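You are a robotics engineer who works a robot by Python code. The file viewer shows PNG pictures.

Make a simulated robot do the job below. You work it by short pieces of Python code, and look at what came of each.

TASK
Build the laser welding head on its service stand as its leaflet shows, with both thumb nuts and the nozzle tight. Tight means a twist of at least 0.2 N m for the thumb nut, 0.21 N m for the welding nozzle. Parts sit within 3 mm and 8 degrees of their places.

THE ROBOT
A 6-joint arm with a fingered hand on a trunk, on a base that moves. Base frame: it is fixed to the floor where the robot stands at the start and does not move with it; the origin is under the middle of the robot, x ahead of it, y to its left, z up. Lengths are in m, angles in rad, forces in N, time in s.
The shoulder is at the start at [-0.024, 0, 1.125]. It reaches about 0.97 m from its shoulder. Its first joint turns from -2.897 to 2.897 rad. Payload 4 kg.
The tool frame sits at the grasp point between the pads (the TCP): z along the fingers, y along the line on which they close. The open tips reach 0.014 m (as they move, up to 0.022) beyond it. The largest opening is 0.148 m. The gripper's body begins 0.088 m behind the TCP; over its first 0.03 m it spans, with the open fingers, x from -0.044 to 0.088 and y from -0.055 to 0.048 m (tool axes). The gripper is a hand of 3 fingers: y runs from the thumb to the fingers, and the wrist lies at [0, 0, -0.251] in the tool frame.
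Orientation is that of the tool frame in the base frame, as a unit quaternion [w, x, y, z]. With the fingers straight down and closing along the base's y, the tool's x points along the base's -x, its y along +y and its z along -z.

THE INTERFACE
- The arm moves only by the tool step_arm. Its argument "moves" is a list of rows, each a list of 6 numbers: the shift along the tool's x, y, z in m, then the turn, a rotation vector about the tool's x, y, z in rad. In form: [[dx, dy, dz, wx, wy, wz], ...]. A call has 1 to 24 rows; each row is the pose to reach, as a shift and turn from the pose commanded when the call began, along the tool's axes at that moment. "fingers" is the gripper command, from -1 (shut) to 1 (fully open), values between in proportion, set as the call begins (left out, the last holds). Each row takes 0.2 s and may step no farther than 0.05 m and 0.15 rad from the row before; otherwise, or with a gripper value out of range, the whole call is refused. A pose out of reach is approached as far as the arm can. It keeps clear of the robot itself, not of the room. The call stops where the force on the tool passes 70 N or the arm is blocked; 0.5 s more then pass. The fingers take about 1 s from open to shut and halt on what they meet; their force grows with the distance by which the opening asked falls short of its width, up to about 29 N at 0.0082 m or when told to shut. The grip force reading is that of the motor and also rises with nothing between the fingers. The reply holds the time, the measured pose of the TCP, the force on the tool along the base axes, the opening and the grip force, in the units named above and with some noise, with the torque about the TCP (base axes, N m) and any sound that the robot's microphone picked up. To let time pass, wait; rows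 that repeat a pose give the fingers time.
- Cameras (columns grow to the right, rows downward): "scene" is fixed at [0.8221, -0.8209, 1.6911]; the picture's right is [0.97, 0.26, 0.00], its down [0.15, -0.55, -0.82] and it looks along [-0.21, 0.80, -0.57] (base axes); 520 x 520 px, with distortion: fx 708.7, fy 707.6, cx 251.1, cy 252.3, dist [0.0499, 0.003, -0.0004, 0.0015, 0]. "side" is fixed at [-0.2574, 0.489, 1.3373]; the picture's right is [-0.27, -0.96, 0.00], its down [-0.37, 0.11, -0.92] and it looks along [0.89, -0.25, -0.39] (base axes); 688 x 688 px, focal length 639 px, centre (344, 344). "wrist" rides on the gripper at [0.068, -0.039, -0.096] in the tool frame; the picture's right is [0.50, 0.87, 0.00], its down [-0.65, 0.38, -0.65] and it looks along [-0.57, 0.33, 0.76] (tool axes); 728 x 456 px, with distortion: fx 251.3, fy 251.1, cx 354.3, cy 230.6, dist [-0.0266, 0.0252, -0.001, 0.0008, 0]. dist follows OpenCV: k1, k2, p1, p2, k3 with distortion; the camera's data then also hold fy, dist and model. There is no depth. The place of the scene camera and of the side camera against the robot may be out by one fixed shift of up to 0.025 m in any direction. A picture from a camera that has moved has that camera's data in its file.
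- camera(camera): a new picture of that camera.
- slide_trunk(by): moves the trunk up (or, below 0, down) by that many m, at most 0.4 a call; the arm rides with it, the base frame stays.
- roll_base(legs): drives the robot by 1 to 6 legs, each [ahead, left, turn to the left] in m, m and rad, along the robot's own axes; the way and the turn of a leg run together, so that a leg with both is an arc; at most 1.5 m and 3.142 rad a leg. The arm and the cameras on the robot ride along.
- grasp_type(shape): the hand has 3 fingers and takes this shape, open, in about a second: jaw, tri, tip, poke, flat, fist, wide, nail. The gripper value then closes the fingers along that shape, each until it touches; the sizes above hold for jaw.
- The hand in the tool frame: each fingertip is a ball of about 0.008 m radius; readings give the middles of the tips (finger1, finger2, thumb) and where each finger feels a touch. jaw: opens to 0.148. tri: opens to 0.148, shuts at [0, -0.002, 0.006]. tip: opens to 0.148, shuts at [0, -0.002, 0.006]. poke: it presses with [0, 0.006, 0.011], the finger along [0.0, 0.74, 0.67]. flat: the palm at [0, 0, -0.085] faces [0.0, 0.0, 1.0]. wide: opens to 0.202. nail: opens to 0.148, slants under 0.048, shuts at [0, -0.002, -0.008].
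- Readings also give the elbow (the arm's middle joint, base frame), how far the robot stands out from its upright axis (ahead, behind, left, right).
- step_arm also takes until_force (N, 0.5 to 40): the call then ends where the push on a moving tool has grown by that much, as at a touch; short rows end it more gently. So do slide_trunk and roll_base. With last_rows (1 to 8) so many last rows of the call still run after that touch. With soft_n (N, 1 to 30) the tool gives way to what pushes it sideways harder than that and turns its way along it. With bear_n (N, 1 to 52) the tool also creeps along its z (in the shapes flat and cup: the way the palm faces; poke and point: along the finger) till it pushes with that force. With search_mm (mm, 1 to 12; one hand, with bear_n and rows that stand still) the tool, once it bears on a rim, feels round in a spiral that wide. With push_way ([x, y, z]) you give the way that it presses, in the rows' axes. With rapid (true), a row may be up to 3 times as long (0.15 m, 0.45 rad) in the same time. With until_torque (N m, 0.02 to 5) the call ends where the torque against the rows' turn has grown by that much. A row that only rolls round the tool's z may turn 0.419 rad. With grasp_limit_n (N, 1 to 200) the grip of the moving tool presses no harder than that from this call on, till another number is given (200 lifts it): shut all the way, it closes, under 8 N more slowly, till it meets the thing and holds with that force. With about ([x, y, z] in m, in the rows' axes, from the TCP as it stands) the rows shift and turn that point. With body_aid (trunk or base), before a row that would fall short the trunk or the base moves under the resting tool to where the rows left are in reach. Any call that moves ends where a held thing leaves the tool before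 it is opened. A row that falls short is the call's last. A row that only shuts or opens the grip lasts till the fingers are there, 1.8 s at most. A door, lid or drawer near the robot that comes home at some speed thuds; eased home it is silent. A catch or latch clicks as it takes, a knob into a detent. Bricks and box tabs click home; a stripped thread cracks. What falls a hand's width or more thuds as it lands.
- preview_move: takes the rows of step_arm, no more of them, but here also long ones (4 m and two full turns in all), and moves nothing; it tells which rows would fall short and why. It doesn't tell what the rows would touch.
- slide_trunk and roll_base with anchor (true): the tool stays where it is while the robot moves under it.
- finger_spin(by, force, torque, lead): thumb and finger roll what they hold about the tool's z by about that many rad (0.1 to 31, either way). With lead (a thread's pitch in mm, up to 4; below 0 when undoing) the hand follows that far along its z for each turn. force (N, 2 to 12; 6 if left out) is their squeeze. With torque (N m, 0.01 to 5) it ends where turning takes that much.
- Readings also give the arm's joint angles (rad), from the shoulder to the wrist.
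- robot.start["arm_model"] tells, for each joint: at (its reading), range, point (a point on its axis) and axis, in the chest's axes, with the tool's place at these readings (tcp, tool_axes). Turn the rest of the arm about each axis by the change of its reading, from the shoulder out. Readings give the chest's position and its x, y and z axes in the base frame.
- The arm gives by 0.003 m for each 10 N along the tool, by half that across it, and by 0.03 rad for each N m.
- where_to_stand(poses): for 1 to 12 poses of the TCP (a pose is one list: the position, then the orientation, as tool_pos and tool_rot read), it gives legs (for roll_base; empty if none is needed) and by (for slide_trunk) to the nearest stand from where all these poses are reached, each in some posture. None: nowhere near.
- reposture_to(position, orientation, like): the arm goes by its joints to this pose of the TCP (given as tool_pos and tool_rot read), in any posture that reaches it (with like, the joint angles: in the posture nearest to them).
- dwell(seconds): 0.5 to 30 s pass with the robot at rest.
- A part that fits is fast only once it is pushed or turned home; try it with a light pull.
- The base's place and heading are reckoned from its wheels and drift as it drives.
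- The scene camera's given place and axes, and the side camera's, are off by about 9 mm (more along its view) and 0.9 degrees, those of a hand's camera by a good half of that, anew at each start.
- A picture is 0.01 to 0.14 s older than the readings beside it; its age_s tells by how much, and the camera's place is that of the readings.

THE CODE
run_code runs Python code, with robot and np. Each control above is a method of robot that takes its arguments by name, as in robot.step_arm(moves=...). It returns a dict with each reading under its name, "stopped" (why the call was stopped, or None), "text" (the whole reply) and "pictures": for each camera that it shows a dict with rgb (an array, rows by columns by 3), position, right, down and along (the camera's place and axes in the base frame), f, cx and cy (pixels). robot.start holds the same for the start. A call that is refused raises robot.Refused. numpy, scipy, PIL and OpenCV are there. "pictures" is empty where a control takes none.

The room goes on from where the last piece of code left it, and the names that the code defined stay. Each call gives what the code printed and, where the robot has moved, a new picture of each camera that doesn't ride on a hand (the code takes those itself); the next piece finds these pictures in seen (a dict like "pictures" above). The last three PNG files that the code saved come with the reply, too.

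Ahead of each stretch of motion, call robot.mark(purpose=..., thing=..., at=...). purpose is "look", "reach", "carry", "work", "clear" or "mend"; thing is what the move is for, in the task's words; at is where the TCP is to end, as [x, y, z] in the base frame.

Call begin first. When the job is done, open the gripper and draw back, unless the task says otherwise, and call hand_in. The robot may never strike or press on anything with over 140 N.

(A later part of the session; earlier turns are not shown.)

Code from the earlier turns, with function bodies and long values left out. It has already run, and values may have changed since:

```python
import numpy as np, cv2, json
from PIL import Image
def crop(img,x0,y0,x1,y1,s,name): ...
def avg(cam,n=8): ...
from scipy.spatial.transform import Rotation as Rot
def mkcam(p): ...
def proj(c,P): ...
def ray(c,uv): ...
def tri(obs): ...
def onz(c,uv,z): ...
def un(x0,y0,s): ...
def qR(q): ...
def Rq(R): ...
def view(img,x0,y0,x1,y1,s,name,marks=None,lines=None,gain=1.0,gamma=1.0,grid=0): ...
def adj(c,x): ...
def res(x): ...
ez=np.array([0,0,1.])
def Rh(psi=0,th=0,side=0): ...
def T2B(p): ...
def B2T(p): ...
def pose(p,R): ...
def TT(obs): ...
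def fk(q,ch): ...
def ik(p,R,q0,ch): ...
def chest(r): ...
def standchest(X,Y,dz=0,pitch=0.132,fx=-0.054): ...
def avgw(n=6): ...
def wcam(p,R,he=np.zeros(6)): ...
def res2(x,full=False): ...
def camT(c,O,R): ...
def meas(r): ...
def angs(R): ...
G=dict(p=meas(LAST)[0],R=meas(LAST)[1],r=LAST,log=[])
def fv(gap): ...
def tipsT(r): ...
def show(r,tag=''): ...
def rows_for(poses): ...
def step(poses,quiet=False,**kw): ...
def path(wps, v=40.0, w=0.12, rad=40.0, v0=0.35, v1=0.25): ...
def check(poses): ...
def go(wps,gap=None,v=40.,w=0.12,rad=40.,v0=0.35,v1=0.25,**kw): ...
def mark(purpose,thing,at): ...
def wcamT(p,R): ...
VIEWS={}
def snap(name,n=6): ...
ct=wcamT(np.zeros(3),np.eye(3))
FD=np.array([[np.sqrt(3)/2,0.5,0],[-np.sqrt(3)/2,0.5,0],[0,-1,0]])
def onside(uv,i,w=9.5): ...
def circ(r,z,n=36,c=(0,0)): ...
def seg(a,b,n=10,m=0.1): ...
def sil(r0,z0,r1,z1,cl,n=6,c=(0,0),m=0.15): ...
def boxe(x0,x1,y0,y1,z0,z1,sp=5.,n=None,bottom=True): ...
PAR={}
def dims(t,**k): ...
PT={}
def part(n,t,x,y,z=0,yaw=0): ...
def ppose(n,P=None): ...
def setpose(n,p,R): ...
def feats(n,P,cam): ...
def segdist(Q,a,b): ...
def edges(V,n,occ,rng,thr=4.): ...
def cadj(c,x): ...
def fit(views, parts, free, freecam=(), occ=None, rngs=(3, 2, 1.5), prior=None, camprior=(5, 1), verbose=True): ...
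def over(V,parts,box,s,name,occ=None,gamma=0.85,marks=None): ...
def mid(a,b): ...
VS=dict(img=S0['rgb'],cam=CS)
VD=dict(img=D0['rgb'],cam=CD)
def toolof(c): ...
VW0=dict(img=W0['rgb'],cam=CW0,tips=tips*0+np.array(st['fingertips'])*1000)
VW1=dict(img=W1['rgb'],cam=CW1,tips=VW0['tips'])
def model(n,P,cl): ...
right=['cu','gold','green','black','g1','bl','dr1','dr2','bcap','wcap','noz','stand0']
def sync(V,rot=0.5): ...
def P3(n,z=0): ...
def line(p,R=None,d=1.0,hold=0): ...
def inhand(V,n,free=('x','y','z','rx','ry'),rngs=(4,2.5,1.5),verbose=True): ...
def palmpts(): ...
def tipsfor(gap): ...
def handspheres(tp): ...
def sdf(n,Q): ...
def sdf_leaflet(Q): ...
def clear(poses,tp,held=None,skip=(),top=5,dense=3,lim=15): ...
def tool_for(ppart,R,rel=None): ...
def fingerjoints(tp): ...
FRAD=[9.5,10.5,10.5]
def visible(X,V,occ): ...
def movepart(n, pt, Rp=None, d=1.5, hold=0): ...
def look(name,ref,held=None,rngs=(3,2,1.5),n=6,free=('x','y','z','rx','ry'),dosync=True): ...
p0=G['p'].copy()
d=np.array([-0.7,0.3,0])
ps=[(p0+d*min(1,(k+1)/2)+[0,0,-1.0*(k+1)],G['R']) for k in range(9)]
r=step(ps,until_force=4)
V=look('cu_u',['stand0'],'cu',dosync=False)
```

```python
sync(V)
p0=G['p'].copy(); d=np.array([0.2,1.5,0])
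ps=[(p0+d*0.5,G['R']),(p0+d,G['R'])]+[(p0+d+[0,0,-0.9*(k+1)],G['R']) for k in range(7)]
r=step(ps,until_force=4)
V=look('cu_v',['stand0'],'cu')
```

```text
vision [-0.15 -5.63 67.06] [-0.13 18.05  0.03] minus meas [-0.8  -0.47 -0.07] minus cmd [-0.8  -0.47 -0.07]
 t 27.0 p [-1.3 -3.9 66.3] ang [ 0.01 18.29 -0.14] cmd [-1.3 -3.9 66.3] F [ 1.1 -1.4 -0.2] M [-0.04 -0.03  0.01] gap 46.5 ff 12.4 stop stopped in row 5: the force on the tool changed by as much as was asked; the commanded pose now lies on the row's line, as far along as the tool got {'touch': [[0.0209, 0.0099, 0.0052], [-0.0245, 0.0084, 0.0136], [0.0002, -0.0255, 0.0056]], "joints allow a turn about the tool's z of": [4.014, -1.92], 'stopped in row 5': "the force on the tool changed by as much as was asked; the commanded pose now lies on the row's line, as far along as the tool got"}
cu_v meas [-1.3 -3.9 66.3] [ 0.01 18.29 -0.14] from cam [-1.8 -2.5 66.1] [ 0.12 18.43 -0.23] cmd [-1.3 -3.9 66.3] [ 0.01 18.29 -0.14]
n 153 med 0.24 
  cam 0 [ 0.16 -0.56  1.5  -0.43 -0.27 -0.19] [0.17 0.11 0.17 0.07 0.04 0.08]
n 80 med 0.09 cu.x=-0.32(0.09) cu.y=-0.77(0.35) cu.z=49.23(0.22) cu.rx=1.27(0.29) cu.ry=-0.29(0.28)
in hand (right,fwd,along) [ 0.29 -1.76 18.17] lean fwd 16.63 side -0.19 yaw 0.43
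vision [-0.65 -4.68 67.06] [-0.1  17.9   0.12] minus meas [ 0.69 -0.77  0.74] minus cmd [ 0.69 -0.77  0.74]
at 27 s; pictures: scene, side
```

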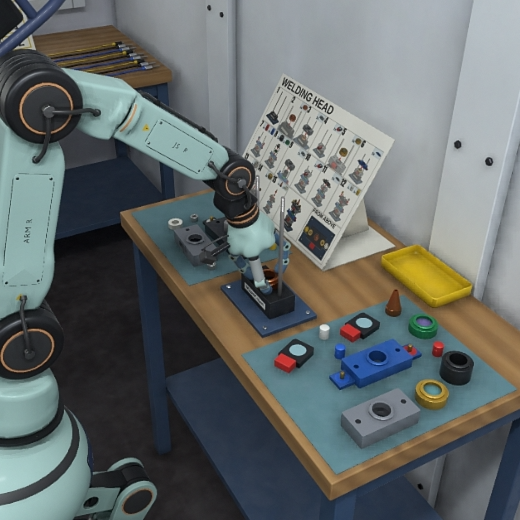

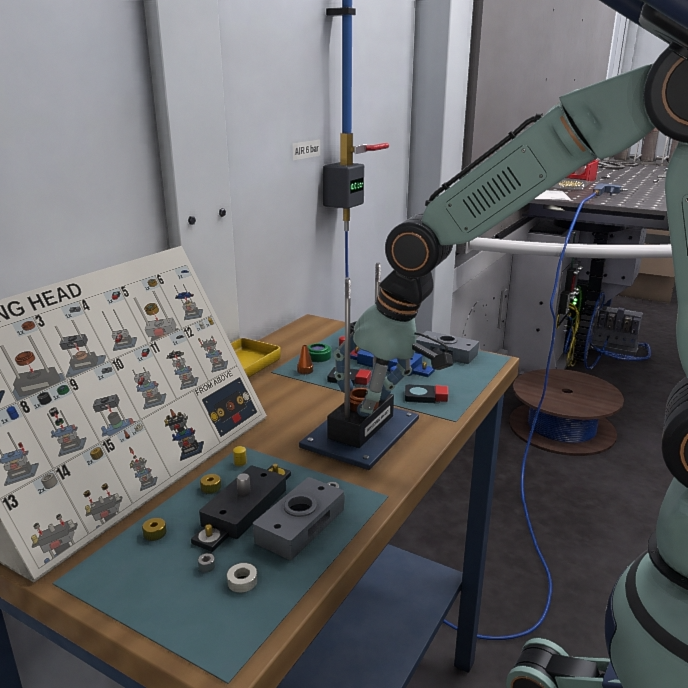

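```python
def fixed(n=4,hand=True):
    out=[]
    for nm,V0 in (('scene',VS),('side',VD)):
        Vf=dict(img=avg(nm,n)['rgb'],cam=V0['cam'])
        if hand: Vf['hand']=dict(p=G['p'].copy(),R=G['R'].copy(),tips=np.array(G['r']['fingertips'])*1000)
        out.append(Vf)
    return out
def around(V,P,h): 
    u,v=proj(V['cam'],np.asarray(P,float)); return (int(u-h),int(v-h),int(u+h),int(v+h))
def sbs(ims,name):
    W=sum(i.width for i in ims); H=max(i.height for i in ims); o=Image.new('RGB',(W,H)); x=0
    for i in ims: o.paste(i,(x,0)); x+=i.width
    o.save(name)
FS,FDv=fixed(6)
sbs([over(F,['cu','stand0'],around(F,(0,0,55),32),10,None,gamma=0.6) for F in (FS,FDv)],'a.png')
sbs([over(F,[],around(F,(0,0,55),32),10,None,gamma=0.6) for F in (VS,VD)],'b.png')
over(V,[],(290,135,420,250),8,'c.png',gamma=0.55)
```

```text
at 27 s; pictures: a.png, b.png, c.png
```

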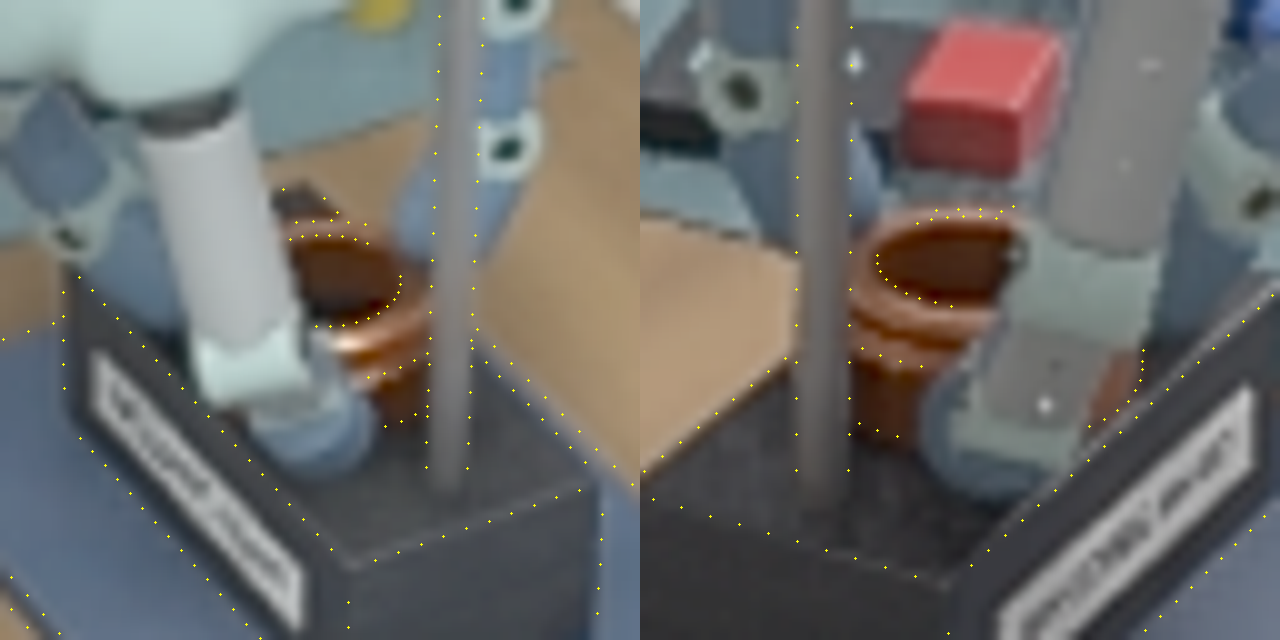

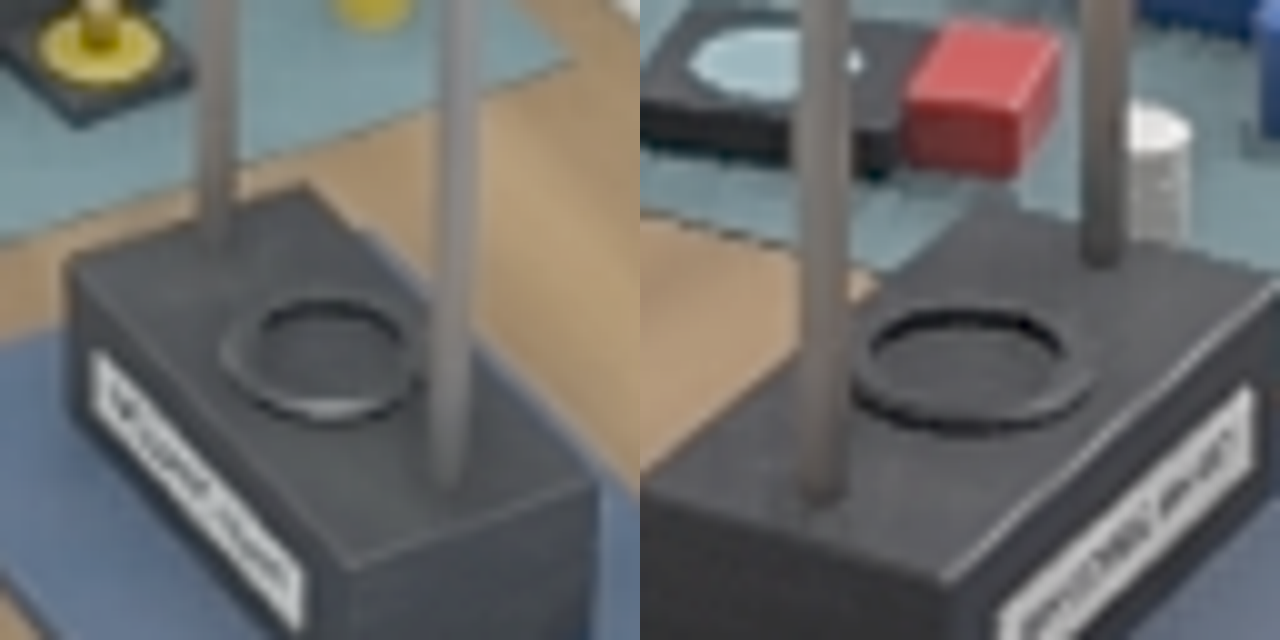

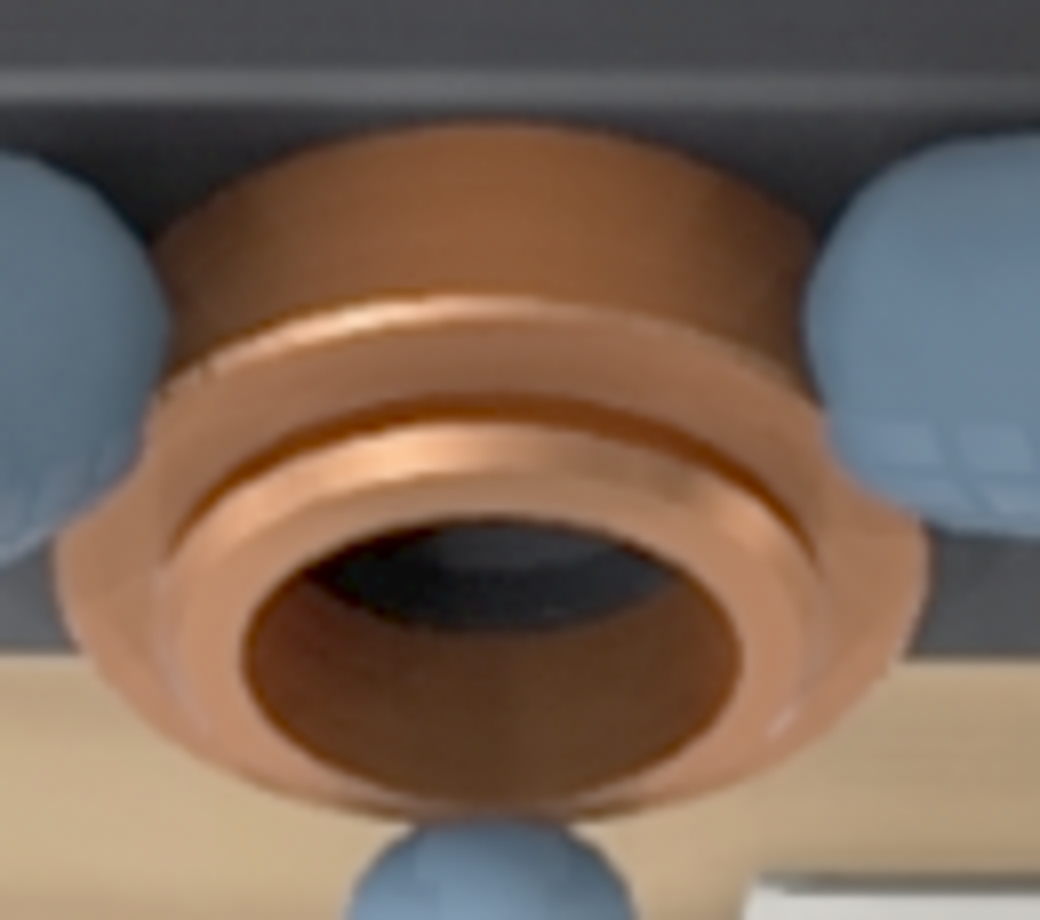

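```python
def ony(c,uv,y):
    d=ray(c,uv); return c['t']+d*(y-c['t'][1])/d[1]
uc=un(290,135,8)
for nm,uv,y in (('bore top back',(495,808),13.8),('bore low back',(495,635),13.8),('floor',(495,567),14.5),('stand front bevel a',(495,70),-27.5),('bevel b',(495,105),-26.7),('ring bottom front',(495,122),-26.5),('ring top front',(495,295),-26.5),('stand back',(990,658),27)):
    print(nm,ony(V['cam'],uc(*uv),y).round(2))
col=V['img'][198:220,348:357].astype(float).mean((1,2)); print(np.round(col,0))
sv={k:PAR[k] for k in PAR if k.startswith('cu.')}
fit([FS,FDv],['cu'],['cu.x','cu.y','cu.z'],rngs=(2,1.5,1.2))
fit([FS,FDv,V],['cu'],['cu.x','cu.y','cu.z','cu.rx','cu.ry'],rngs=(2,1.5,1.2))
# boss of the bare stand
ub=un(*around(VD,(0,0,55),32)[:2],10); ua=un(*around(VS,(0,0,55),32)[:2],10)
print('boss inner top back (side)',[onz(VD['cam'],ub(965-640,308),z).round(1) for z in (49,51)],'inner top front',[onz(VD['cam'],ub(965-640,403),z).round(1) for z in (49,51)],'outer foot',[onz(VD['cam'],ub(975-640,436),z).round(1) for z in (46,47)])
```

```text
bore top back [-0.6  13.8  67.15]
bore low back [-0.5  13.8  53.45]
floor [-0.45 14.5  47.12]
stand front bevel a [ -0.52 -27.5   45.92]
bevel b [ -0.53 -26.7   47.7 ]
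ring bottom front [ -0.54 -26.5   48.78]
ring top front [ -0.64 -26.5   61.25]
stand back [-38.11  27.    46.06]
[75. 37. 13. 12. 13. 12. 13. 12.  7.  5.  5.  5.  5.  6.  7.  8. 12. 15. 16. 17. 17. 17.]
n 73 med 0.18 cu.x=-0.52(0.33) cu.y=-0.08(0.32) cu.z=48.26(0.23)
n 152 med 0.18 cu.x=-0.30(0.09) cu.y=-0.02(0.25) cu.z=48.74(0.15) cu.rx=1.73(0.25) cu.ry=-0.30(0.27)
boss inner top back (side) [array([15.6,  9. , 49. ]), array([12.3,  7.2, 51. ])] inner top front [array([-11.1,  -5.7,  49. ]), array([-14.4,  -7.4,  51. ])] outer foot [array([-14.5,  -9.3,  46. ]), array([-16.1, -10.1,  47. ])]
at 27 s; pictures: none, as the robot has not moved
```

```python
mark('clear','copper ring',(0,-80,110))
r=step(line(G['p']+[0,0,0.6],None,0.3,hold=1),fingers=fv(64))
rel_cu=G.pop('rel')
V=look('cu_w',['stand0']); fit([V],['cu'],['cu.x','cu.y','cu.z','cu.rx','cu.ry'],rngs=(3,2,1.5))
over(V,['cu','stand0'],(220,100,490,300),3.5,'a.png',gamma=0.7)
```

```text
t 28.9 p [ 0.2 -2.9 66.3] ang [ 0.14 18.56 -0.07] cmd [-0.7 -4.7 67.7] F [-0.5  0.5  5.1] M [-0.08 -0.06  0.02] gap 57.3 ff 0.1 stop None {'touch': [[0.0329, 0.0139, 0.0143], None, [0.0055, -0.0379, 0.014]], "joints allow a turn about the tool's z of": [4.014, -1.92]}
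cu_w meas [ 0.2 -2.9 66.3] [ 0.14 18.56 -0.07] from cam [ 0.4 -3.1 68.2] [ 0.09 18.57 -0.1 ] cmd [-0.7 -4.7 67.7] [-0.03 18.12 -0.03]
n 151 med 0.22 
  cam 0 [-0.16  0.01  0.79 -0.3  -0.15 -0.08] [0.21 0.11 0.18 0.07 0.05 0.09]
vision [-0.12 -4.34 67.81] [ 0.01 18.12  0.09] minus meas [-0.32 -1.44  1.48] minus cmd [0.53 0.34 0.14]
n 105 med 0.11 cu.x=0.41(0.08) cu.y=-0.80(0.27) cu.z=48.60(0.18) cu.rx=-0.31(0.23) cu.ry=-0.15(0.25)
at 29 s; pictures: scene, side, a.png
```

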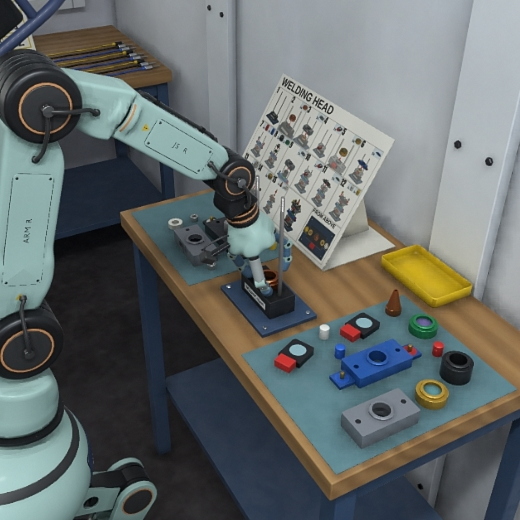

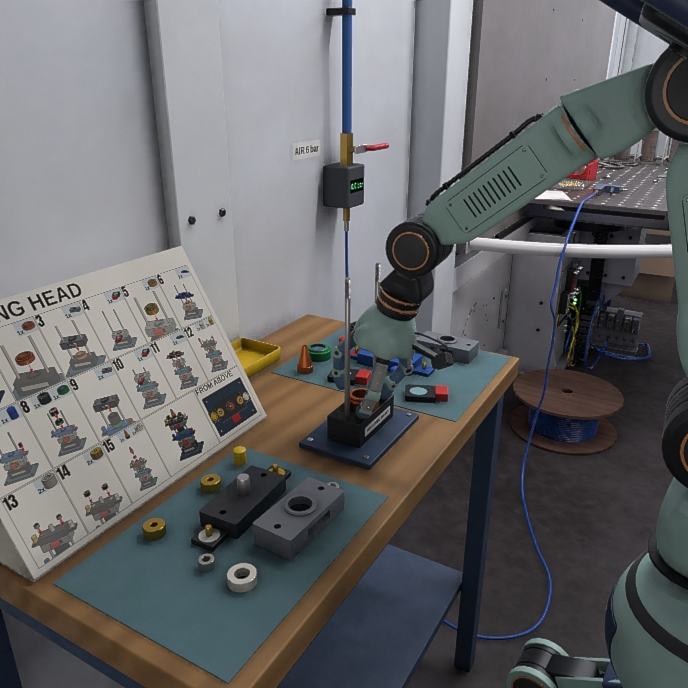

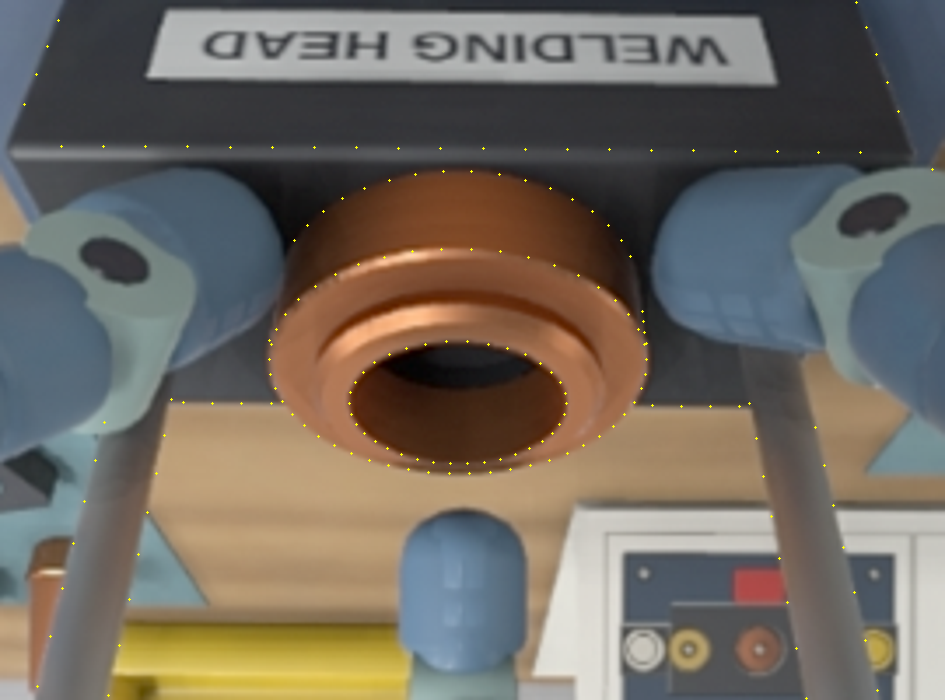

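```python
def rescale(k):
    for key in PAR:
        if key.split('.')[1] not in ('yaw','rx','ry'): PAR[key]*=k
    seen_=set()
    for Vx in [VS,VD,VW0,VW1]+list(VIEWS.values()):
        if id(Vx['cam']) not in seen_: seen_.add(id(Vx['cam'])); Vx['cam']['t']=Vx['cam']['t']*k
CU0=dict(x=251.83*44/43.7,y=-68.08*44/43.7)
rescale(44/43.7); G['p']=toolof(V['cam'])[0]; print(G['p'],V['p'])
def blockgrasp(n,th,zf=9.5,psi=None,W=None):
    # hand pose for a block: two fingers on its front face, finger2 on its back
    p,Rp=ppose(n); W=PAR['blk.W']; psi=PAR[n+'.yaw'] if psi is None else psi; R=Rh(psi,th); Y=Rot.from_euler('z',psi,degrees=True).as_matrix()
    r_=(W+12.5)/1.5/np.cos(np.radians(th)); c=p+Y@np.array([0,-W/2-7.5+0.5*r_*np.cos(np.radians(th)),zf+0.5*r_*np.sin(np.radians(th))])
    return c-R@ez*6,R,r_
for th in (10,11,12,13):
    pg,Rg,r_=blockgrasp('g2',th); pp,Rp=ppose('g2'); rel=(Rg.T@(pp-pg),Rg.T@Rp); R=Rh(0,th)
    print(th,round(r_,1),'pick:',clear([(pg,Rg)],92,top=4),'| place:',clear([(tool_for((0,0,61),R,rel),R)],2*(r_-7.6),top=3))
pg,Rg,r_=blockgrasp('g2',12)
wps=[(G['p']+[0,-1,6],G['R']),((0,-30,100),Rh(0,18)),((-15,-90,105),Rh(0,16)),((-150,-80,100),Rg),(pg+[0,-6,50],Rg)]
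ps=path(wps,v=38,rad=30,v0=0.15); print(check(ps)); print(clear(ps[:4],64),'|',clear(ps[3:],92))
```

```text
[-0.1242 -5.0219 68.7186] [ 0.2011 -2.9029 66.3245]
10 46.5 pick: t0-mat 0.9@0; t2-mat 0.9@0; t0-g2 3.0@0; t2-g2 3.0@0 | place: palm-stand0 1.1@0; t1-cu 13.9@0
11 46.7 pick: t2-mat 0.8@0; t0-mat 0.8@0; t0-g2 2.9@0; t2-g2 2.9@0 | place: palm-stand0 2.4@0
12 46.8 pick: t2-mat 0.8@0; t0-mat 0.8@0; t0-g2 2.8@0; t2-g2 2.8@0 | place: palm-stand0 3.6@0
13 47.0 pick: t2-mat 0.8@0; t0-mat 0.8@0; t0-g2 2.7@0; t2-g2 2.7@0 | place: palm-stand0 4.9@0
{'n': 12, 'err': np.float64(0.0), 'margin': array([2.14, 1.16, 0.31, 2.48, 1.17, 2.03]), 'q6': np.float64(0.55), 'dq': np.float64(0.18), 'end': array([-0.72,  0.07,  1.96, -0.38,  0.83, -0.09])}
palm-stand0 5.6@0; t2-cu 6.6@0; t0-cu 7.4@0; t0-stand0 7.7@0; t2-stand0 7.7@0 |
at 29 s; pictures: none, as the robot has not moved
```

```python
r=go(wps[:2],v=25,rad=10,v0=0.2,v1=0.8)
mark('reach','grey drawer block',pg)
r=go(wps[2:],gap=94,v=40,rad=35,v0=0.7)
left=['g2','tp','bush2','bush1','wr','ycap','nut1','nut2','stand0']
V=look('g2_h',left,rngs=(6,4,2.5,1.5))
over(V,left+['cu'],(0,0,728,400),1.8,'a.png',gamma=0.8)
```

```text
t 30.3 p [  1.6 -28.9  96.5] ang [ 0.14 18.56 -0.07] cmd [  0. -30. 100.] F [0.3 1.2 0.6] M [ 0.02 -0.02  0.02] gap 63.1 ff 0.0 stop None {"joints allow a turn about the tool's z of": [4.014, -1.92]}
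 t 32.6 p [-232.1  -61.1   66. ] ang [-2.75 12.52  0.11] cmd [-233.9  -63.7   70.2] F [-0.4  0.1  1. ] M [-0.03  0.06 -0.02] gap 94.0 ff 0.1 stop None {"joints allow a turn about the tool's z of": [2.967, -2.793]}
g2_h meas [-232.1  -61.1   66. ] [-2.75 12.52  0.11] from cam [-233.1  -60.6   66.1] [-2.79 12.4  -0.08] cmd [-233.9  -63.7   70.2] [-2.68 12.   -0.  ]
n 544 med 0.18 
  cam 0 [-0.44  0.01 -0.83  0.18 -0.15  0.05] [0.21 0.1  0.19 0.05 0.05 0.04]
vision [-233.71  -62.35   68.01] [-2.68 12.49  0.16] minus meas [-1.62 -1.24  1.99] minus cmd [ 0.23  1.38 -2.22]
at 33 s; pictures: scene, side, a.png
```

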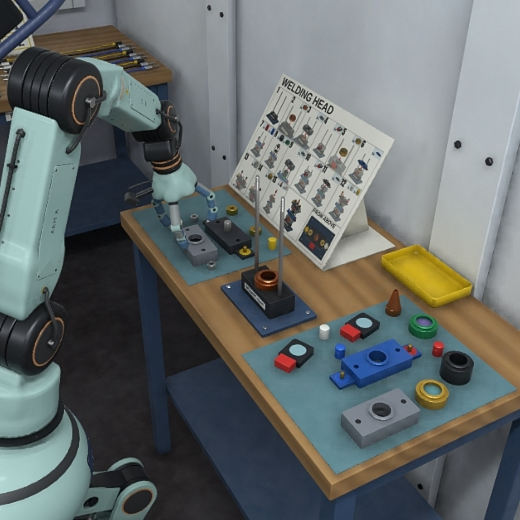

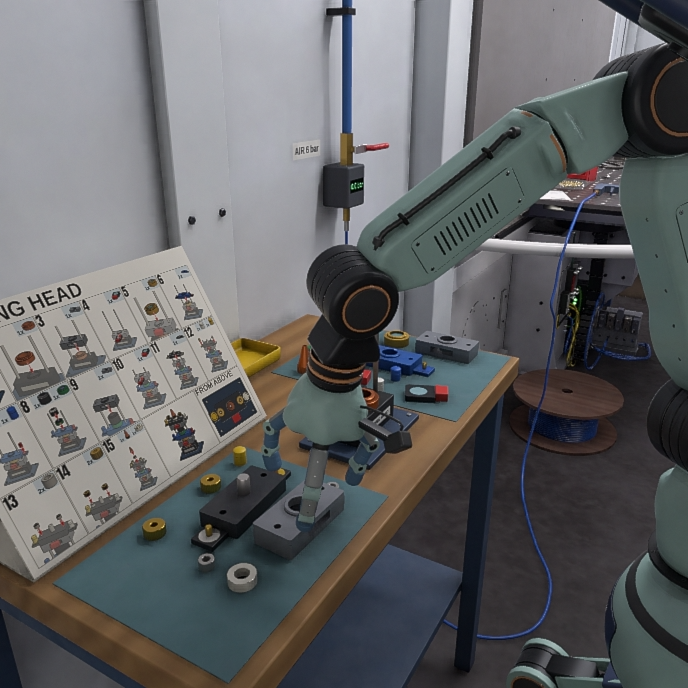

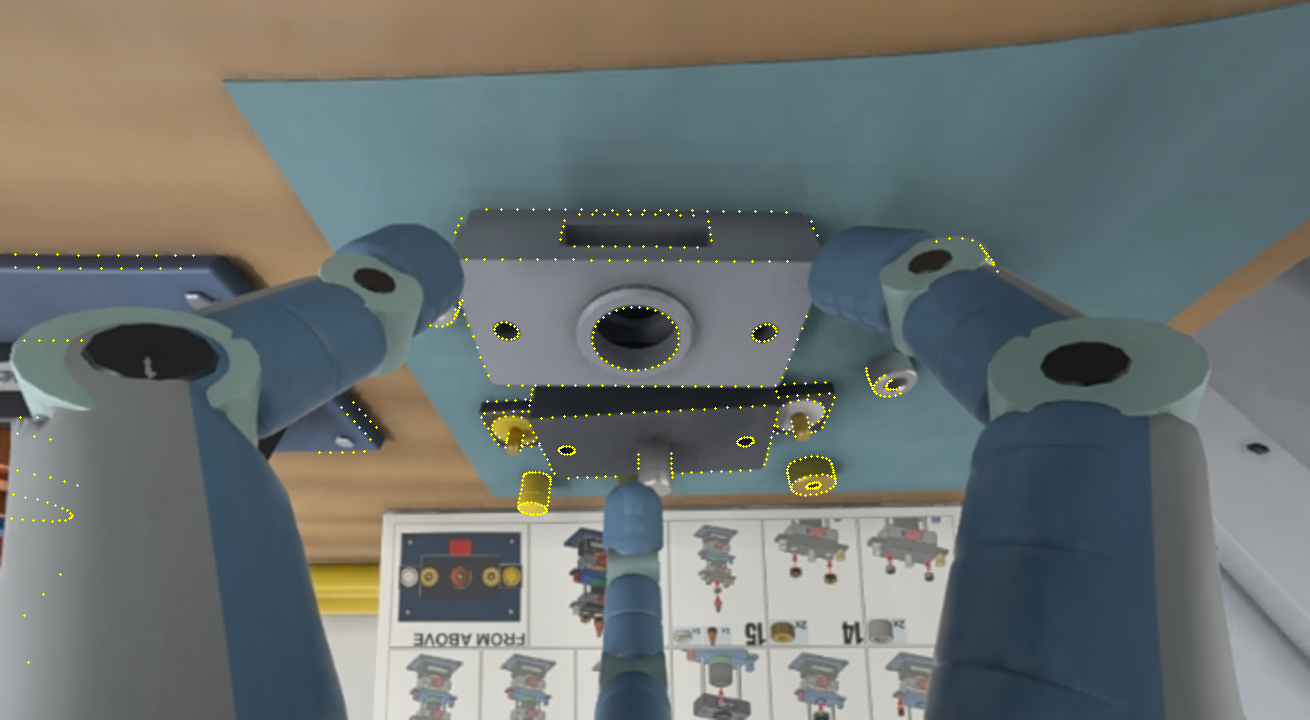

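```python
_vis=visible
def visible(X,V,occ):
    v=_vis(X,V,occ)
    if 'tips' in V and 'hand' not in V:
        cam=V['cam']; p,R=toolof(cam); q=((X[:,None]+(cam['t']-X)[:,None]*np.linspace(0.01,1,100)[None,:,None])-p)@R; fj=fingerjoints(V['tips'])
        for i in (0,2): v&=~(segdist(q,fj[i,0]+FD[i]*6,fj[i,1]+FD[i]*4)<12).any(1)&~(segdist(q,fj[i,1]+FD[i]*4,fj[i,2]+FD[i]*4)<11).any(1)
    return v
FS,FDv=fixed(6)
PAR['grey.s0']=8.5; PAR['grey.sw']=47.
old=[n for n in PT if n!='cu']; r2=[n for n in right if n!='cu']
free=[k for k in PAR if k.split('.')[0] in ('ring','blk','grey','blue','top','ear','stand','drawer','cap','bush','nut','wring','nozzle') and k not in('ring.Rs','blk.hx','ring.Ri','top.sh','ear.ph')]+['ring.Ri']+[n+'.'+a for n in PT if n!='stand0' for a in 'xy']+[n+'.yaw' for n in ('g1','g2','bl','tp','dr1','dr2')]+[n+a for n in ('cu','gold','green','black') for a in ('.h','.Ri')]+['stand0.z','cu.z']
part('cu0','ring',CU0['x'],CU0['y']); 
_model2=model
def model(n,P,cl): return _model2('cu' if n=='cu0' else n,P,cl)
occA=list(PT)
vs=[(VS,old+['cu0']),(VD,old+['cu0']),(VW0,old+['cu0']),(VW1,old),(VIEWS['cu_h'],r2+['cu0']),(VIEWS['cu_p'],['cu0','bl','dr1','bcap','wcap','dr2','g1']),(VIEWS['cu_w'],['stand0','cu']),(VIEWS['g2_h'],left),(FS,['cu'])]
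_fitdep=True
xx,sd=fit(vs,None,free+['cu0.x','cu0.y'],freecam=[0,1,2,3,4,5,6,7],rngs=(2,1.5,1.2),camprior=(2,0.3))
```

```text
n 11258 med 0.15 ring.Ro=26.02(0.04) ring.hs=4.15(0.05) blk.L=112.13(0.14) blk.W=56.20(0.08) blk.hr=4.04(0.05) grey.H=27.62(0.08) grey.sw=45.92(0.39) grey.s0=8.95(0.32) grey.s1=20.65(0.15) blue.H=21.55(0.10) top.H=21.51(0.10) top.sr=7.88(0.19) ear.L=86.71(0.13) ear.W=31.59(0.19) ear.H=7.29(0.11) ear.px=71.96(0.11) ear.pr=3.76(0.10) ear.dr=12.57(0.09) stand.L=110.89(0.29) stand.W=55.04(0.15) stand.H=47.13(0.20) stand.rr=3.83(0.03) stand.tr=4.01(0.09) stand.rt=259.07(0.32) stand.pL=169.93(0.22) stand.pW=120.27(0.17) stand.pH=7.96(0.17) drawer.W=45.30(0.16) drawer.y0=-27.94(0.18) drawer.y1=23.03(0.19) drawer.H=10.34(0.10) drawer.hw=31.55(0.16) drawer.hl=21.31(0.17) drawer.hh=14.32(0.14) drawer.wr=14.83(0.07) cap.Ro=8.86(0.04) cap.h=21.81(0.09) bush.Ro=9.21(0.08) bush.Ri=3.99(0.11) bush.h=11.33(0.14) nut.Ro=13.28(0.08) nut.Ri=3.87(0.13) nut.h=13.11(0.13) wring.Ro=16.10(0.13) wring.Ri=8.28(0.18) wring.h=11.45(0.22) nozzle.Ro=14.62(0.14) nozzle.h=12.10(0.32) nozzle.R1=13.76(0.29) nozzle.R2=3.14(0.24) nozzle.H=53.47(0.37) ring.Ri=14.59(0.05) cu.x=0.45(0.07) cu.y=-0.31(0.20) gold.x=347.83(0.29) gold.y=108.92(0.29) green.x=207.42(0.26) green.y=211.08(0.28) black.x=325.05(0.30) black.y=181.93(0.32) g1.x=351.80(0.27) g1.y=0.99(0.27) g2.x=-233.39(0.21) g2.y=-43.91(0.19) bl.x=246.62(0.21) bl.y=74.76(0.21) tp.x=-239.29(0.21) tp.y=37.33(0.20) dr1.x=153.47(0.16) dr1.y=-27.16(0.17) dr2.x=148.46(0.19) dr2.y=120.68(0.21) bcap.x=193.11(0.18) bcap.y=35.44(0.20) rcap.x=270.47(0.30) rcap.y=190.23(0.31) wcap.x=136.05(0.17) wcap.y=40.60(0.19) ycap.x=-162.82(0.21) ycap.y=106.30(0.23) bush1.x=-346.68(0.30) bush1.y=6.07(0.29) bush2.x=-157.34(0.20) bush2.y=-43.40(0.18) nut1.x=-335.05(0.30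) nut1.y=97.92(0.30) nut2.x=-229.95(0.26) nut2.y=102.11(0.25) wr.x=-344.24(0.33) wr.y=-42.35(0.31) noz.x=139.90(0.23) noz.y=195.97(0.26) g1.yaw=-90.05(0.11) g2.yaw=-2.64(0.10) bl.yaw=89.82(0.08) tp.yaw=-176.80(0.08) dr1.yaw=23.71(0.20) dr2.yaw=13.80(0.18) cu.h=13.44(0.19) cu.Ri=14.72(0.07) gold.h=17.28(0.13) gold.Ri=14.61(0.10) green.h=16.53(0.19) green.Ri=10.79(0.20) black.h=31.46(0.15) black.Ri=14.46(0.16) stand0.z=-0.90(0.17) cu.z=48.40(0.28) cu0.x=253.48(0.22) cu0.y=-68.53(0.21)
  cam 0 [-0.09 -0.02  0.77 -0.01 -0.02 -0.  ] [0.81 0.93 0.99 0.03 0.03 0.04]
  cam 1 [ 0.01 -0.44  0.2   0.01  0.01  0.02] [0.64 0.7  0.66 0.03 0.02 0.04]
  cam 2 [ 0.07 -0.01 -0.01  0.    0.    0.01] [0.47 0.5  0.57 0.06 0.03 0.05]
  cam 3 [-0.08  0.1   0.03 -0.01 -0.    0.01] [0.26 0.3  0.37 0.04 0.03 0.04]
  cam 4 [-0.15 -0.06  0.09 -0.   -0.02  0.  ] [0.33 0.25 0.27 0.05 0.04 0.05]
  cam 5 [ 0.09 -0.03  0.3  -0.07  0.09  0.01] [0.29 0.24 0.19 0.05 0.04 0.06]
  cam 6 [-0.03  0.09 -0.15 -0.02 -0.02 -0.01] [0.21 0.11 0.26 0.08 0.05 0.09]
  cam 7 [-0.06 -0.11  0.02  0.   -0.01  0.01] [0.35 0.24 0.26 0.06 0.06 0.06]
at 33 s; pictures: none, as the robot has not moved
```

```python
del PT['cu0']
sync(VIEWS['g2_h'])
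pg,Rg,r_=blockgrasp('g2',12,zf=10.0)
ps=path([(pg+[0,-1,22],Rg),(pg,Rg)],v=16,rad=15,v1=0.12); print(clear(ps,94,top=6))
r=step(ps)
V=look('g2_p',left); print(pg,angs(Rg)); print((V['tips']@G['R'].T+G['p']).round(1))
```

```text
vision [-233.78  -62.45   68.04] [-2.67 12.49  0.17] minus meas [-1.68 -1.35  2.02] minus cmd [ 0.17  1.28 -2.2 ]
t0-mat 1.2@5; t2-mat 1.2@5; t0-g2 3.3@5; t2-g2 3.3@5; t1-g2 4.5@4; d2-g2 4.6@5
 t 34.0 p [-233.   -57.4   21.9] ang [-2.88 11.98 -0.15] cmd [-234.   -57.8   20.7] F [-0.1  0.4 -0.6] M [-0.03 -0.   -0.01] gap 94.0 ff 0.0 stop None {"joints allow a turn about the tool's z of": [2.967, -2.967]}
g2_p meas [-233.   -57.4   21.9] [-2.88 11.98 -0.15] from cam [-234.1  -57.3   20.4] [-2.76 12.01 -0.32] cmd [-234.   -57.8   20.7] [-2.64 12.   -0.  ]
n 515 med 0.2 
  cam 0 [-1.13 -1.31  1.55 -0.02 -0.04  0.09] [0.15 0.08 0.12 0.04 0.04 0.04]
vision [-235.06  -58.99   22.44] [-2.67 11.98 -0.12] minus meas [-2.07 -1.55  0.51] minus cmd [-1.03 -1.15  1.7 ]
[-234.0319  -57.8446   20.7367] [-2.64 12.   -0.  ]
[[-284.3  -81.7   11.1]
 [-232.8   -5.1   27.6]
 [-188.3  -87.5   10.5]]
at 34 s; pictures: scene, side
```

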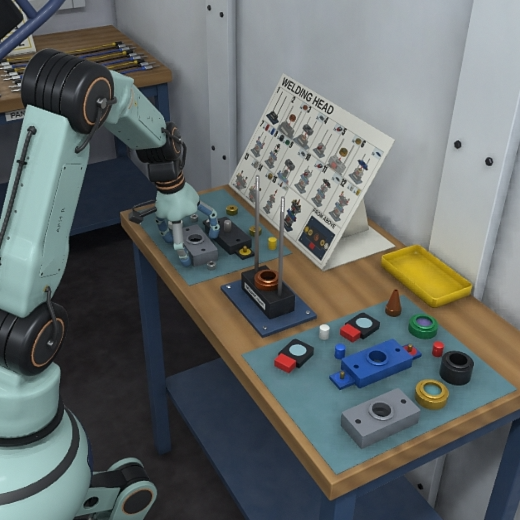

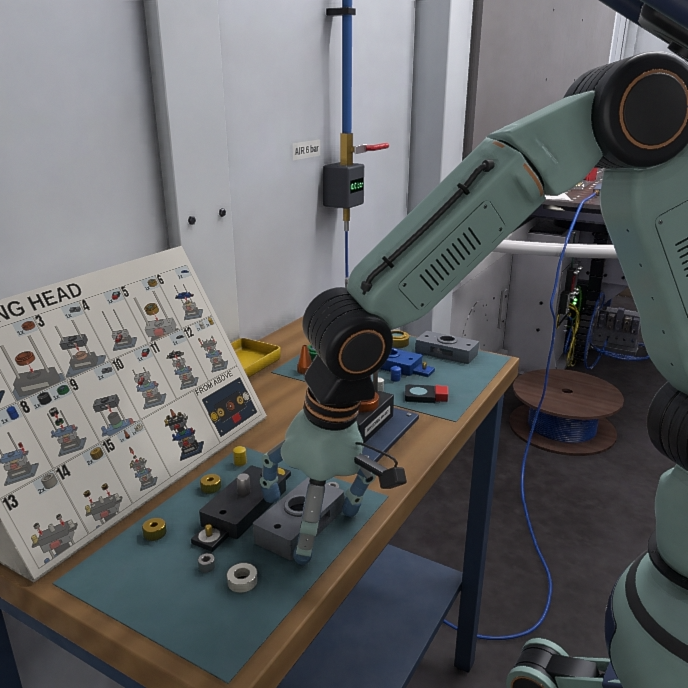

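```python
pg,Rg,r_=blockgrasp('g2',11.5,zf=9.0)
r=step(line(pg,Rg,1.0),until_force=3)
print((np.array(r['fingertips'])*1000@G['R'].T+G['p']).round(1))
r=step([(G['p'],G['R'])]*3,fingers=fv(62),grasp_limit_n=25); print(r['fingertips'])
G.pop('rel',None)
V=look('g2_g',[n for n in left if n!='g2']); inhand(V,'g2',free=('x','y','z','rx','ry','yaw'),rngs=(6,4,2.5,1.5))
print((V['tips']@G['R'].T+G['p']).round(1))
over(V,['g2','tp'],(140,60,580,330),3,'a.png',gamma=0.8)
```

```text
t 35.3 p [-232.   -54.7   18.5] ang [-2.88 11.29 -0.37] cmd [-234.   -57.8   19.5] F [-0.9 -0.9  2.7] M [-0.07  0.13  0.01] gap 93.7 ff 0.1 stop None {'touch': [[0.0517, 0.0247, 0.015], None, None], "joints allow a turn about the tool's z of": [2.967, -2.967]}
[[-283.7  -81.9    8.2]
 [-231.8   -3.8   24.2]
 [-187.3  -86.4    7.9]]
 t 36.8 p [-233.2  -55.7   18.6] ang [-2.88 11.09 -0.09] cmd [-234.   -57.8   19.5] F [-0.5 -1.8  0.6] M [-0.13 -0.04 -0.1 ] gap 60.3 ff 15.9 stop None {'mean force': [-1.09, -0.81, 1.2], 'touch': [[0.0198, 0.0058, 0.0089], [-0.0372, 0.0253, 0.0053], [-0.004, -0.0269, 0.0042]], "joints allow a turn about the tool's z of": [2.967, -2.967]}
[[0.0237, 0.0042, 0.0005], [-0.0415, 0.0279, 0.0061], [0.0003, -0.0301, 0.0023]]
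g2_g meas [-233.2  -55.7   18.6] [-2.88 11.09 -0.09] from cam [-233.4  -55.3   17.3] [-2.88 11.2  -0.26] cmd [-234.   -57.8   19.5] [-2.64 11.5  -0.  ]
n 272 med 0.18 
  cam 0 [ 0.07 -0.58  0.57 -0.07 -0.1   0.07] [0.37 0.18 0.29 0.08 0.06 0.08]
vision [-233.63  -57.54   19.4 ] [-2.72 11.2  -0.01] minus meas [-0.48 -1.8   0.77] minus cmd [ 0.4   0.25 -0.14]
n 121 med 0.22 g2.x=-234.24(0.08) g2.y=-40.67(0.26) g2.z=0.16(0.13) g2.rx=0.47(0.18) g2.ry=0.03(0.16) g2.yaw=-0.42(0.27)
in hand (right,fwd,along) [-1.41 12.77 22.14] lean fwd 10.73 side 0.04 yaw 2.25
[[-250.   -74.7   15.3]
 [-234.6   -7.3   23.1]
 [-208.5  -73.3   14.1]]
at 37 s; pictures: scene, side, a.png
```

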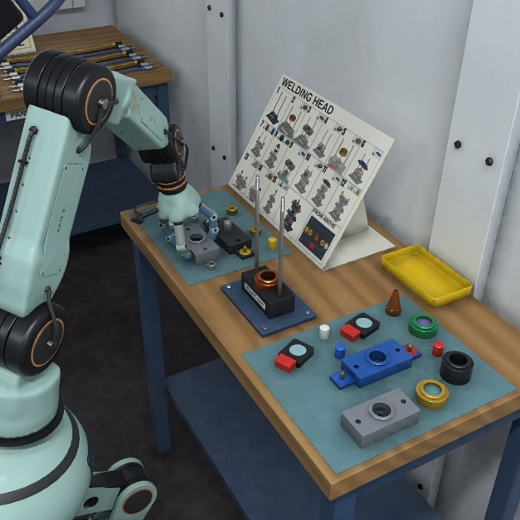

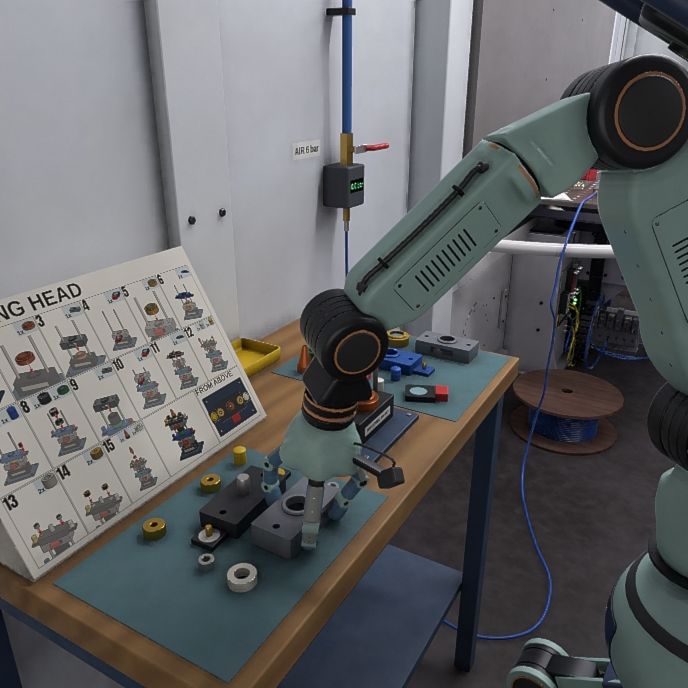

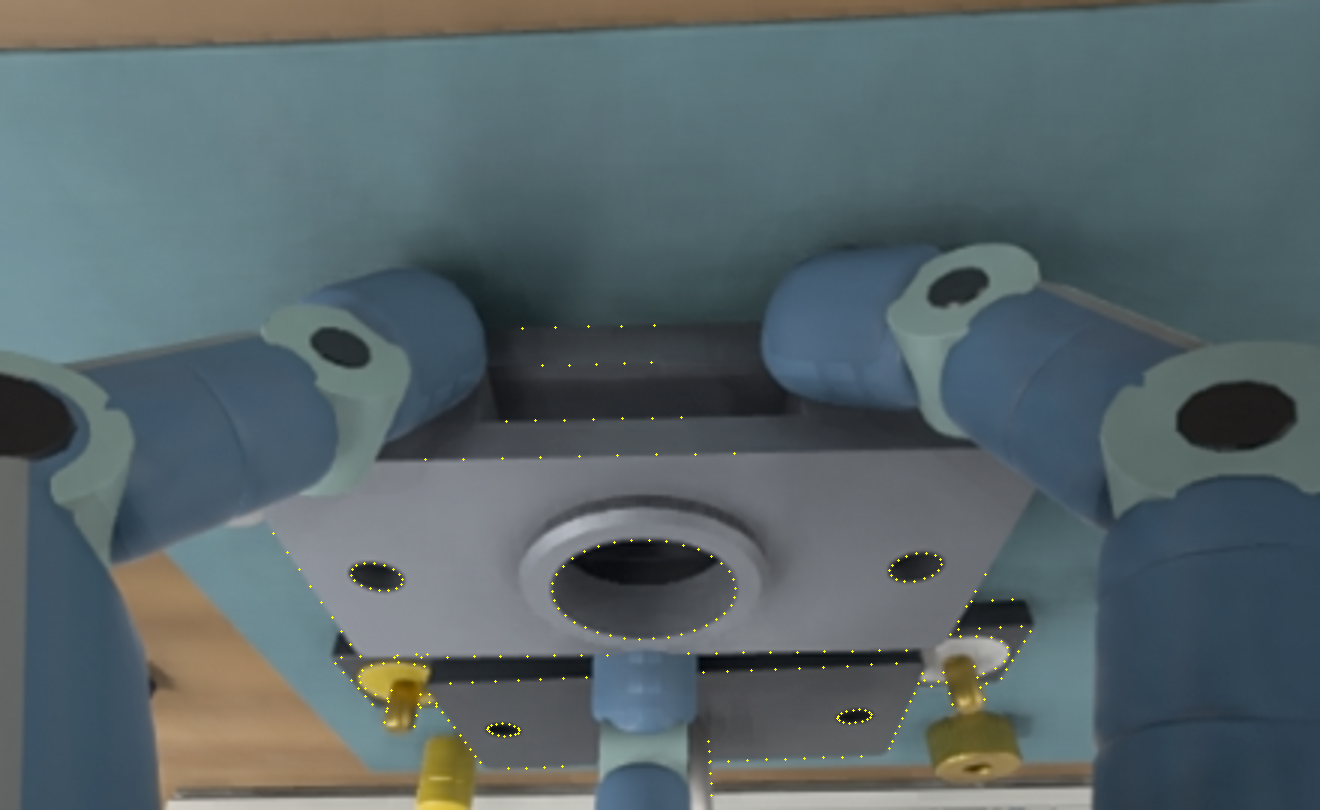

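```python
BF=('x','y','z','rx','ry','yaw')
mark('carry','grey drawer block',(0,-17,81))
r=step(line(G['p']+[0,-1,14],None,3.5,hold=2)); print(r['fingertips'])
l2=[n for n in left if n!='g2']
V=look('g2_l',l2,'g2',free=BF,rngs=(4,2.5,1.5))
```

```text
t 38.7 p [-233.   -57.6   31.9] ang [-2.88 11.09 -0.09] cmd [-233.6  -58.5   33.4] F [-0.2  0.4 -3.6] M [-0.06  0.01  0.  ] gap 64.9 ff 10.6 stop None {'mean force': [-0.01, 0.23, -3.27], 'touch': [[0.0257, 0.0207, 0.0057], [-0.0387, 0.0201, 0.0052], [-0.0048, -0.0319, 0.005]], "joints allow a turn about the tool's z of": [2.967, -2.793]}
[[0.0312, 0.0183, 0.0048], [-0.0425, 0.0239, 0.0064], [0.0004, -0.0342, 0.005]]
g2_l meas [-233.   -57.6   31.9] [-2.88 11.09 -0.09] from cam [-234.1  -56.8   31.4] [-2.75 11.32 -0.21] cmd [-233.6  -58.5   33.4] [-2.76 11.23 -0.06]
n 255 med 0.19 
  cam 0 [-0.91 -1.17  0.03  0.1  -0.18  0.1 ] [0.37 0.16 0.33 0.09 0.06 0.07]
n 70 med 0.21 g2.x=-235.28(0.17) g2.y=-46.27(0.45) g2.z=15.62(0.28) g2.rx=-2.26(0.26) g2.ry=-1.71(0.25) g2.yaw=-2.95(0.45)
in hand (right,fwd,along) [-1.48  9.07 19.42] lean fwd 13.50 side -1.81 yaw 0.13
vision [-234.41  -59.03   32.89] [-2.68 11.32  0.06] minus meas [-1.42 -1.45  0.96] minus cmd [-0.78 -0.49 -0.51]
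at 39 s; pictures: scene, side
```

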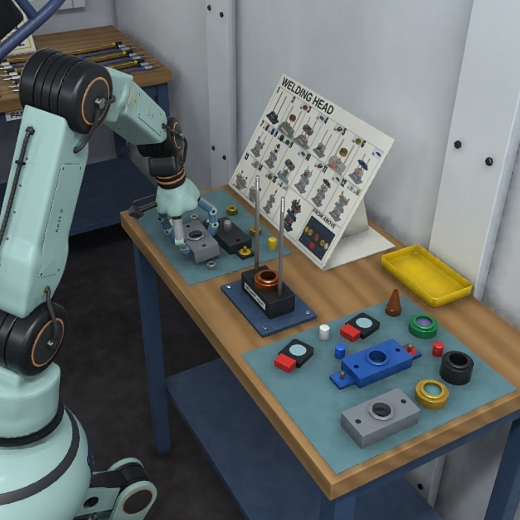

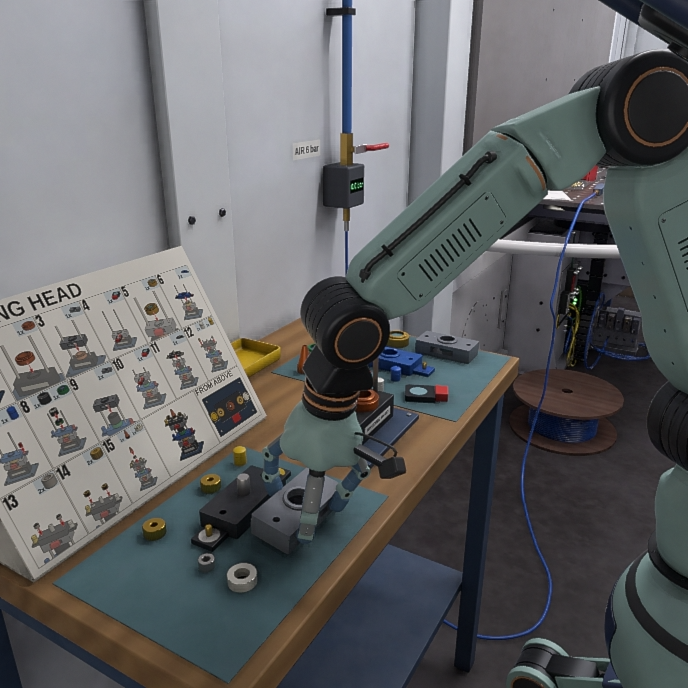

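```python
inhand(V,'g2',free=BF,rngs=(8,5,3,1.5))
over(V,['g2','tp'],(140,60,580,330),3,'a.png',gamma=0.8,marks=list(proj(ct,V['tips'])))
pp,Rp=ppose('g2'); print('tips in block',((V['tips']@G['R'].T+G['p']-pp)@Rp).round(1),'touch',((np.array(r['touch'])*1000@G['R'].T+G['p']-pp)@Rp).round(1))
print(r['text'])
```

```text
n 66 med 0.16 g2.x=-236.33(0.16) g2.y=-46.84(0.37) g2.z=16.00(0.24) g2.rx=-2.49(0.23) g2.ry=-1.43(0.24) g2.yaw=-2.51(0.42)
in hand (right,fwd,along) [-2.51  8.54 18.93] lean fwd 13.74 side -1.53 yaw 0.50
tips in block [[-28.8 -28.9   8.3]
 [  3.8  36.1  21.6]
 [ 32.  -28.7   6.5]] touch [[-28.1 -22.9   8.8]
 [  5.1  30.8  21.5]
 [ 32.7 -23.2   7.8]]
t: 38.7
tool_pos: [0.362, 0.3584, 0.8555]
tool_rot: [0.078, -0.099, 0.99, 0.057]
force: [0.1, 0.4, -3.6]
mean force: [-0.01, 0.23, -3.27]
moment: [-0.03, 0.05, 0.0]
finger_gap: 0.0649
finger_force: 10.6
shape: jaw
fingertips: [[0.0312, 0.0183, 0.0048], [-0.0425, 0.0239, 0.0064], [0.0004, -0.0342, 0.005]]
touch: [[0.0257, 0.0207, 0.0057], [-0.0387, 0.0201, 0.0052], [-0.0048, -0.0319, 0.005]]
joint angles: [-0.696, 0.134, 0.0, 1.984, -0.393, 0.74, -0.077]
elbow: [0.314, 0.0388, 1.297]
joints allow a turn about the tool's z of: [2.967, -2.793]
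trunk travel left (down, up): [-0.105, 0.212]
robot x, y, heading: [0.2701, -0.0781, 0.743]
stands out: [0.433, 0.317, 0.341, 0.26]
chest position: [0.2217, -0.1194, 0.9602]
chest axes: [[0.7191, 0.6612, -0.2139], [-0.6769, 0.7361, -0.0001], [0.1574, 0.1448, 0.9769]]
at 39 s; pictures: a.png
```

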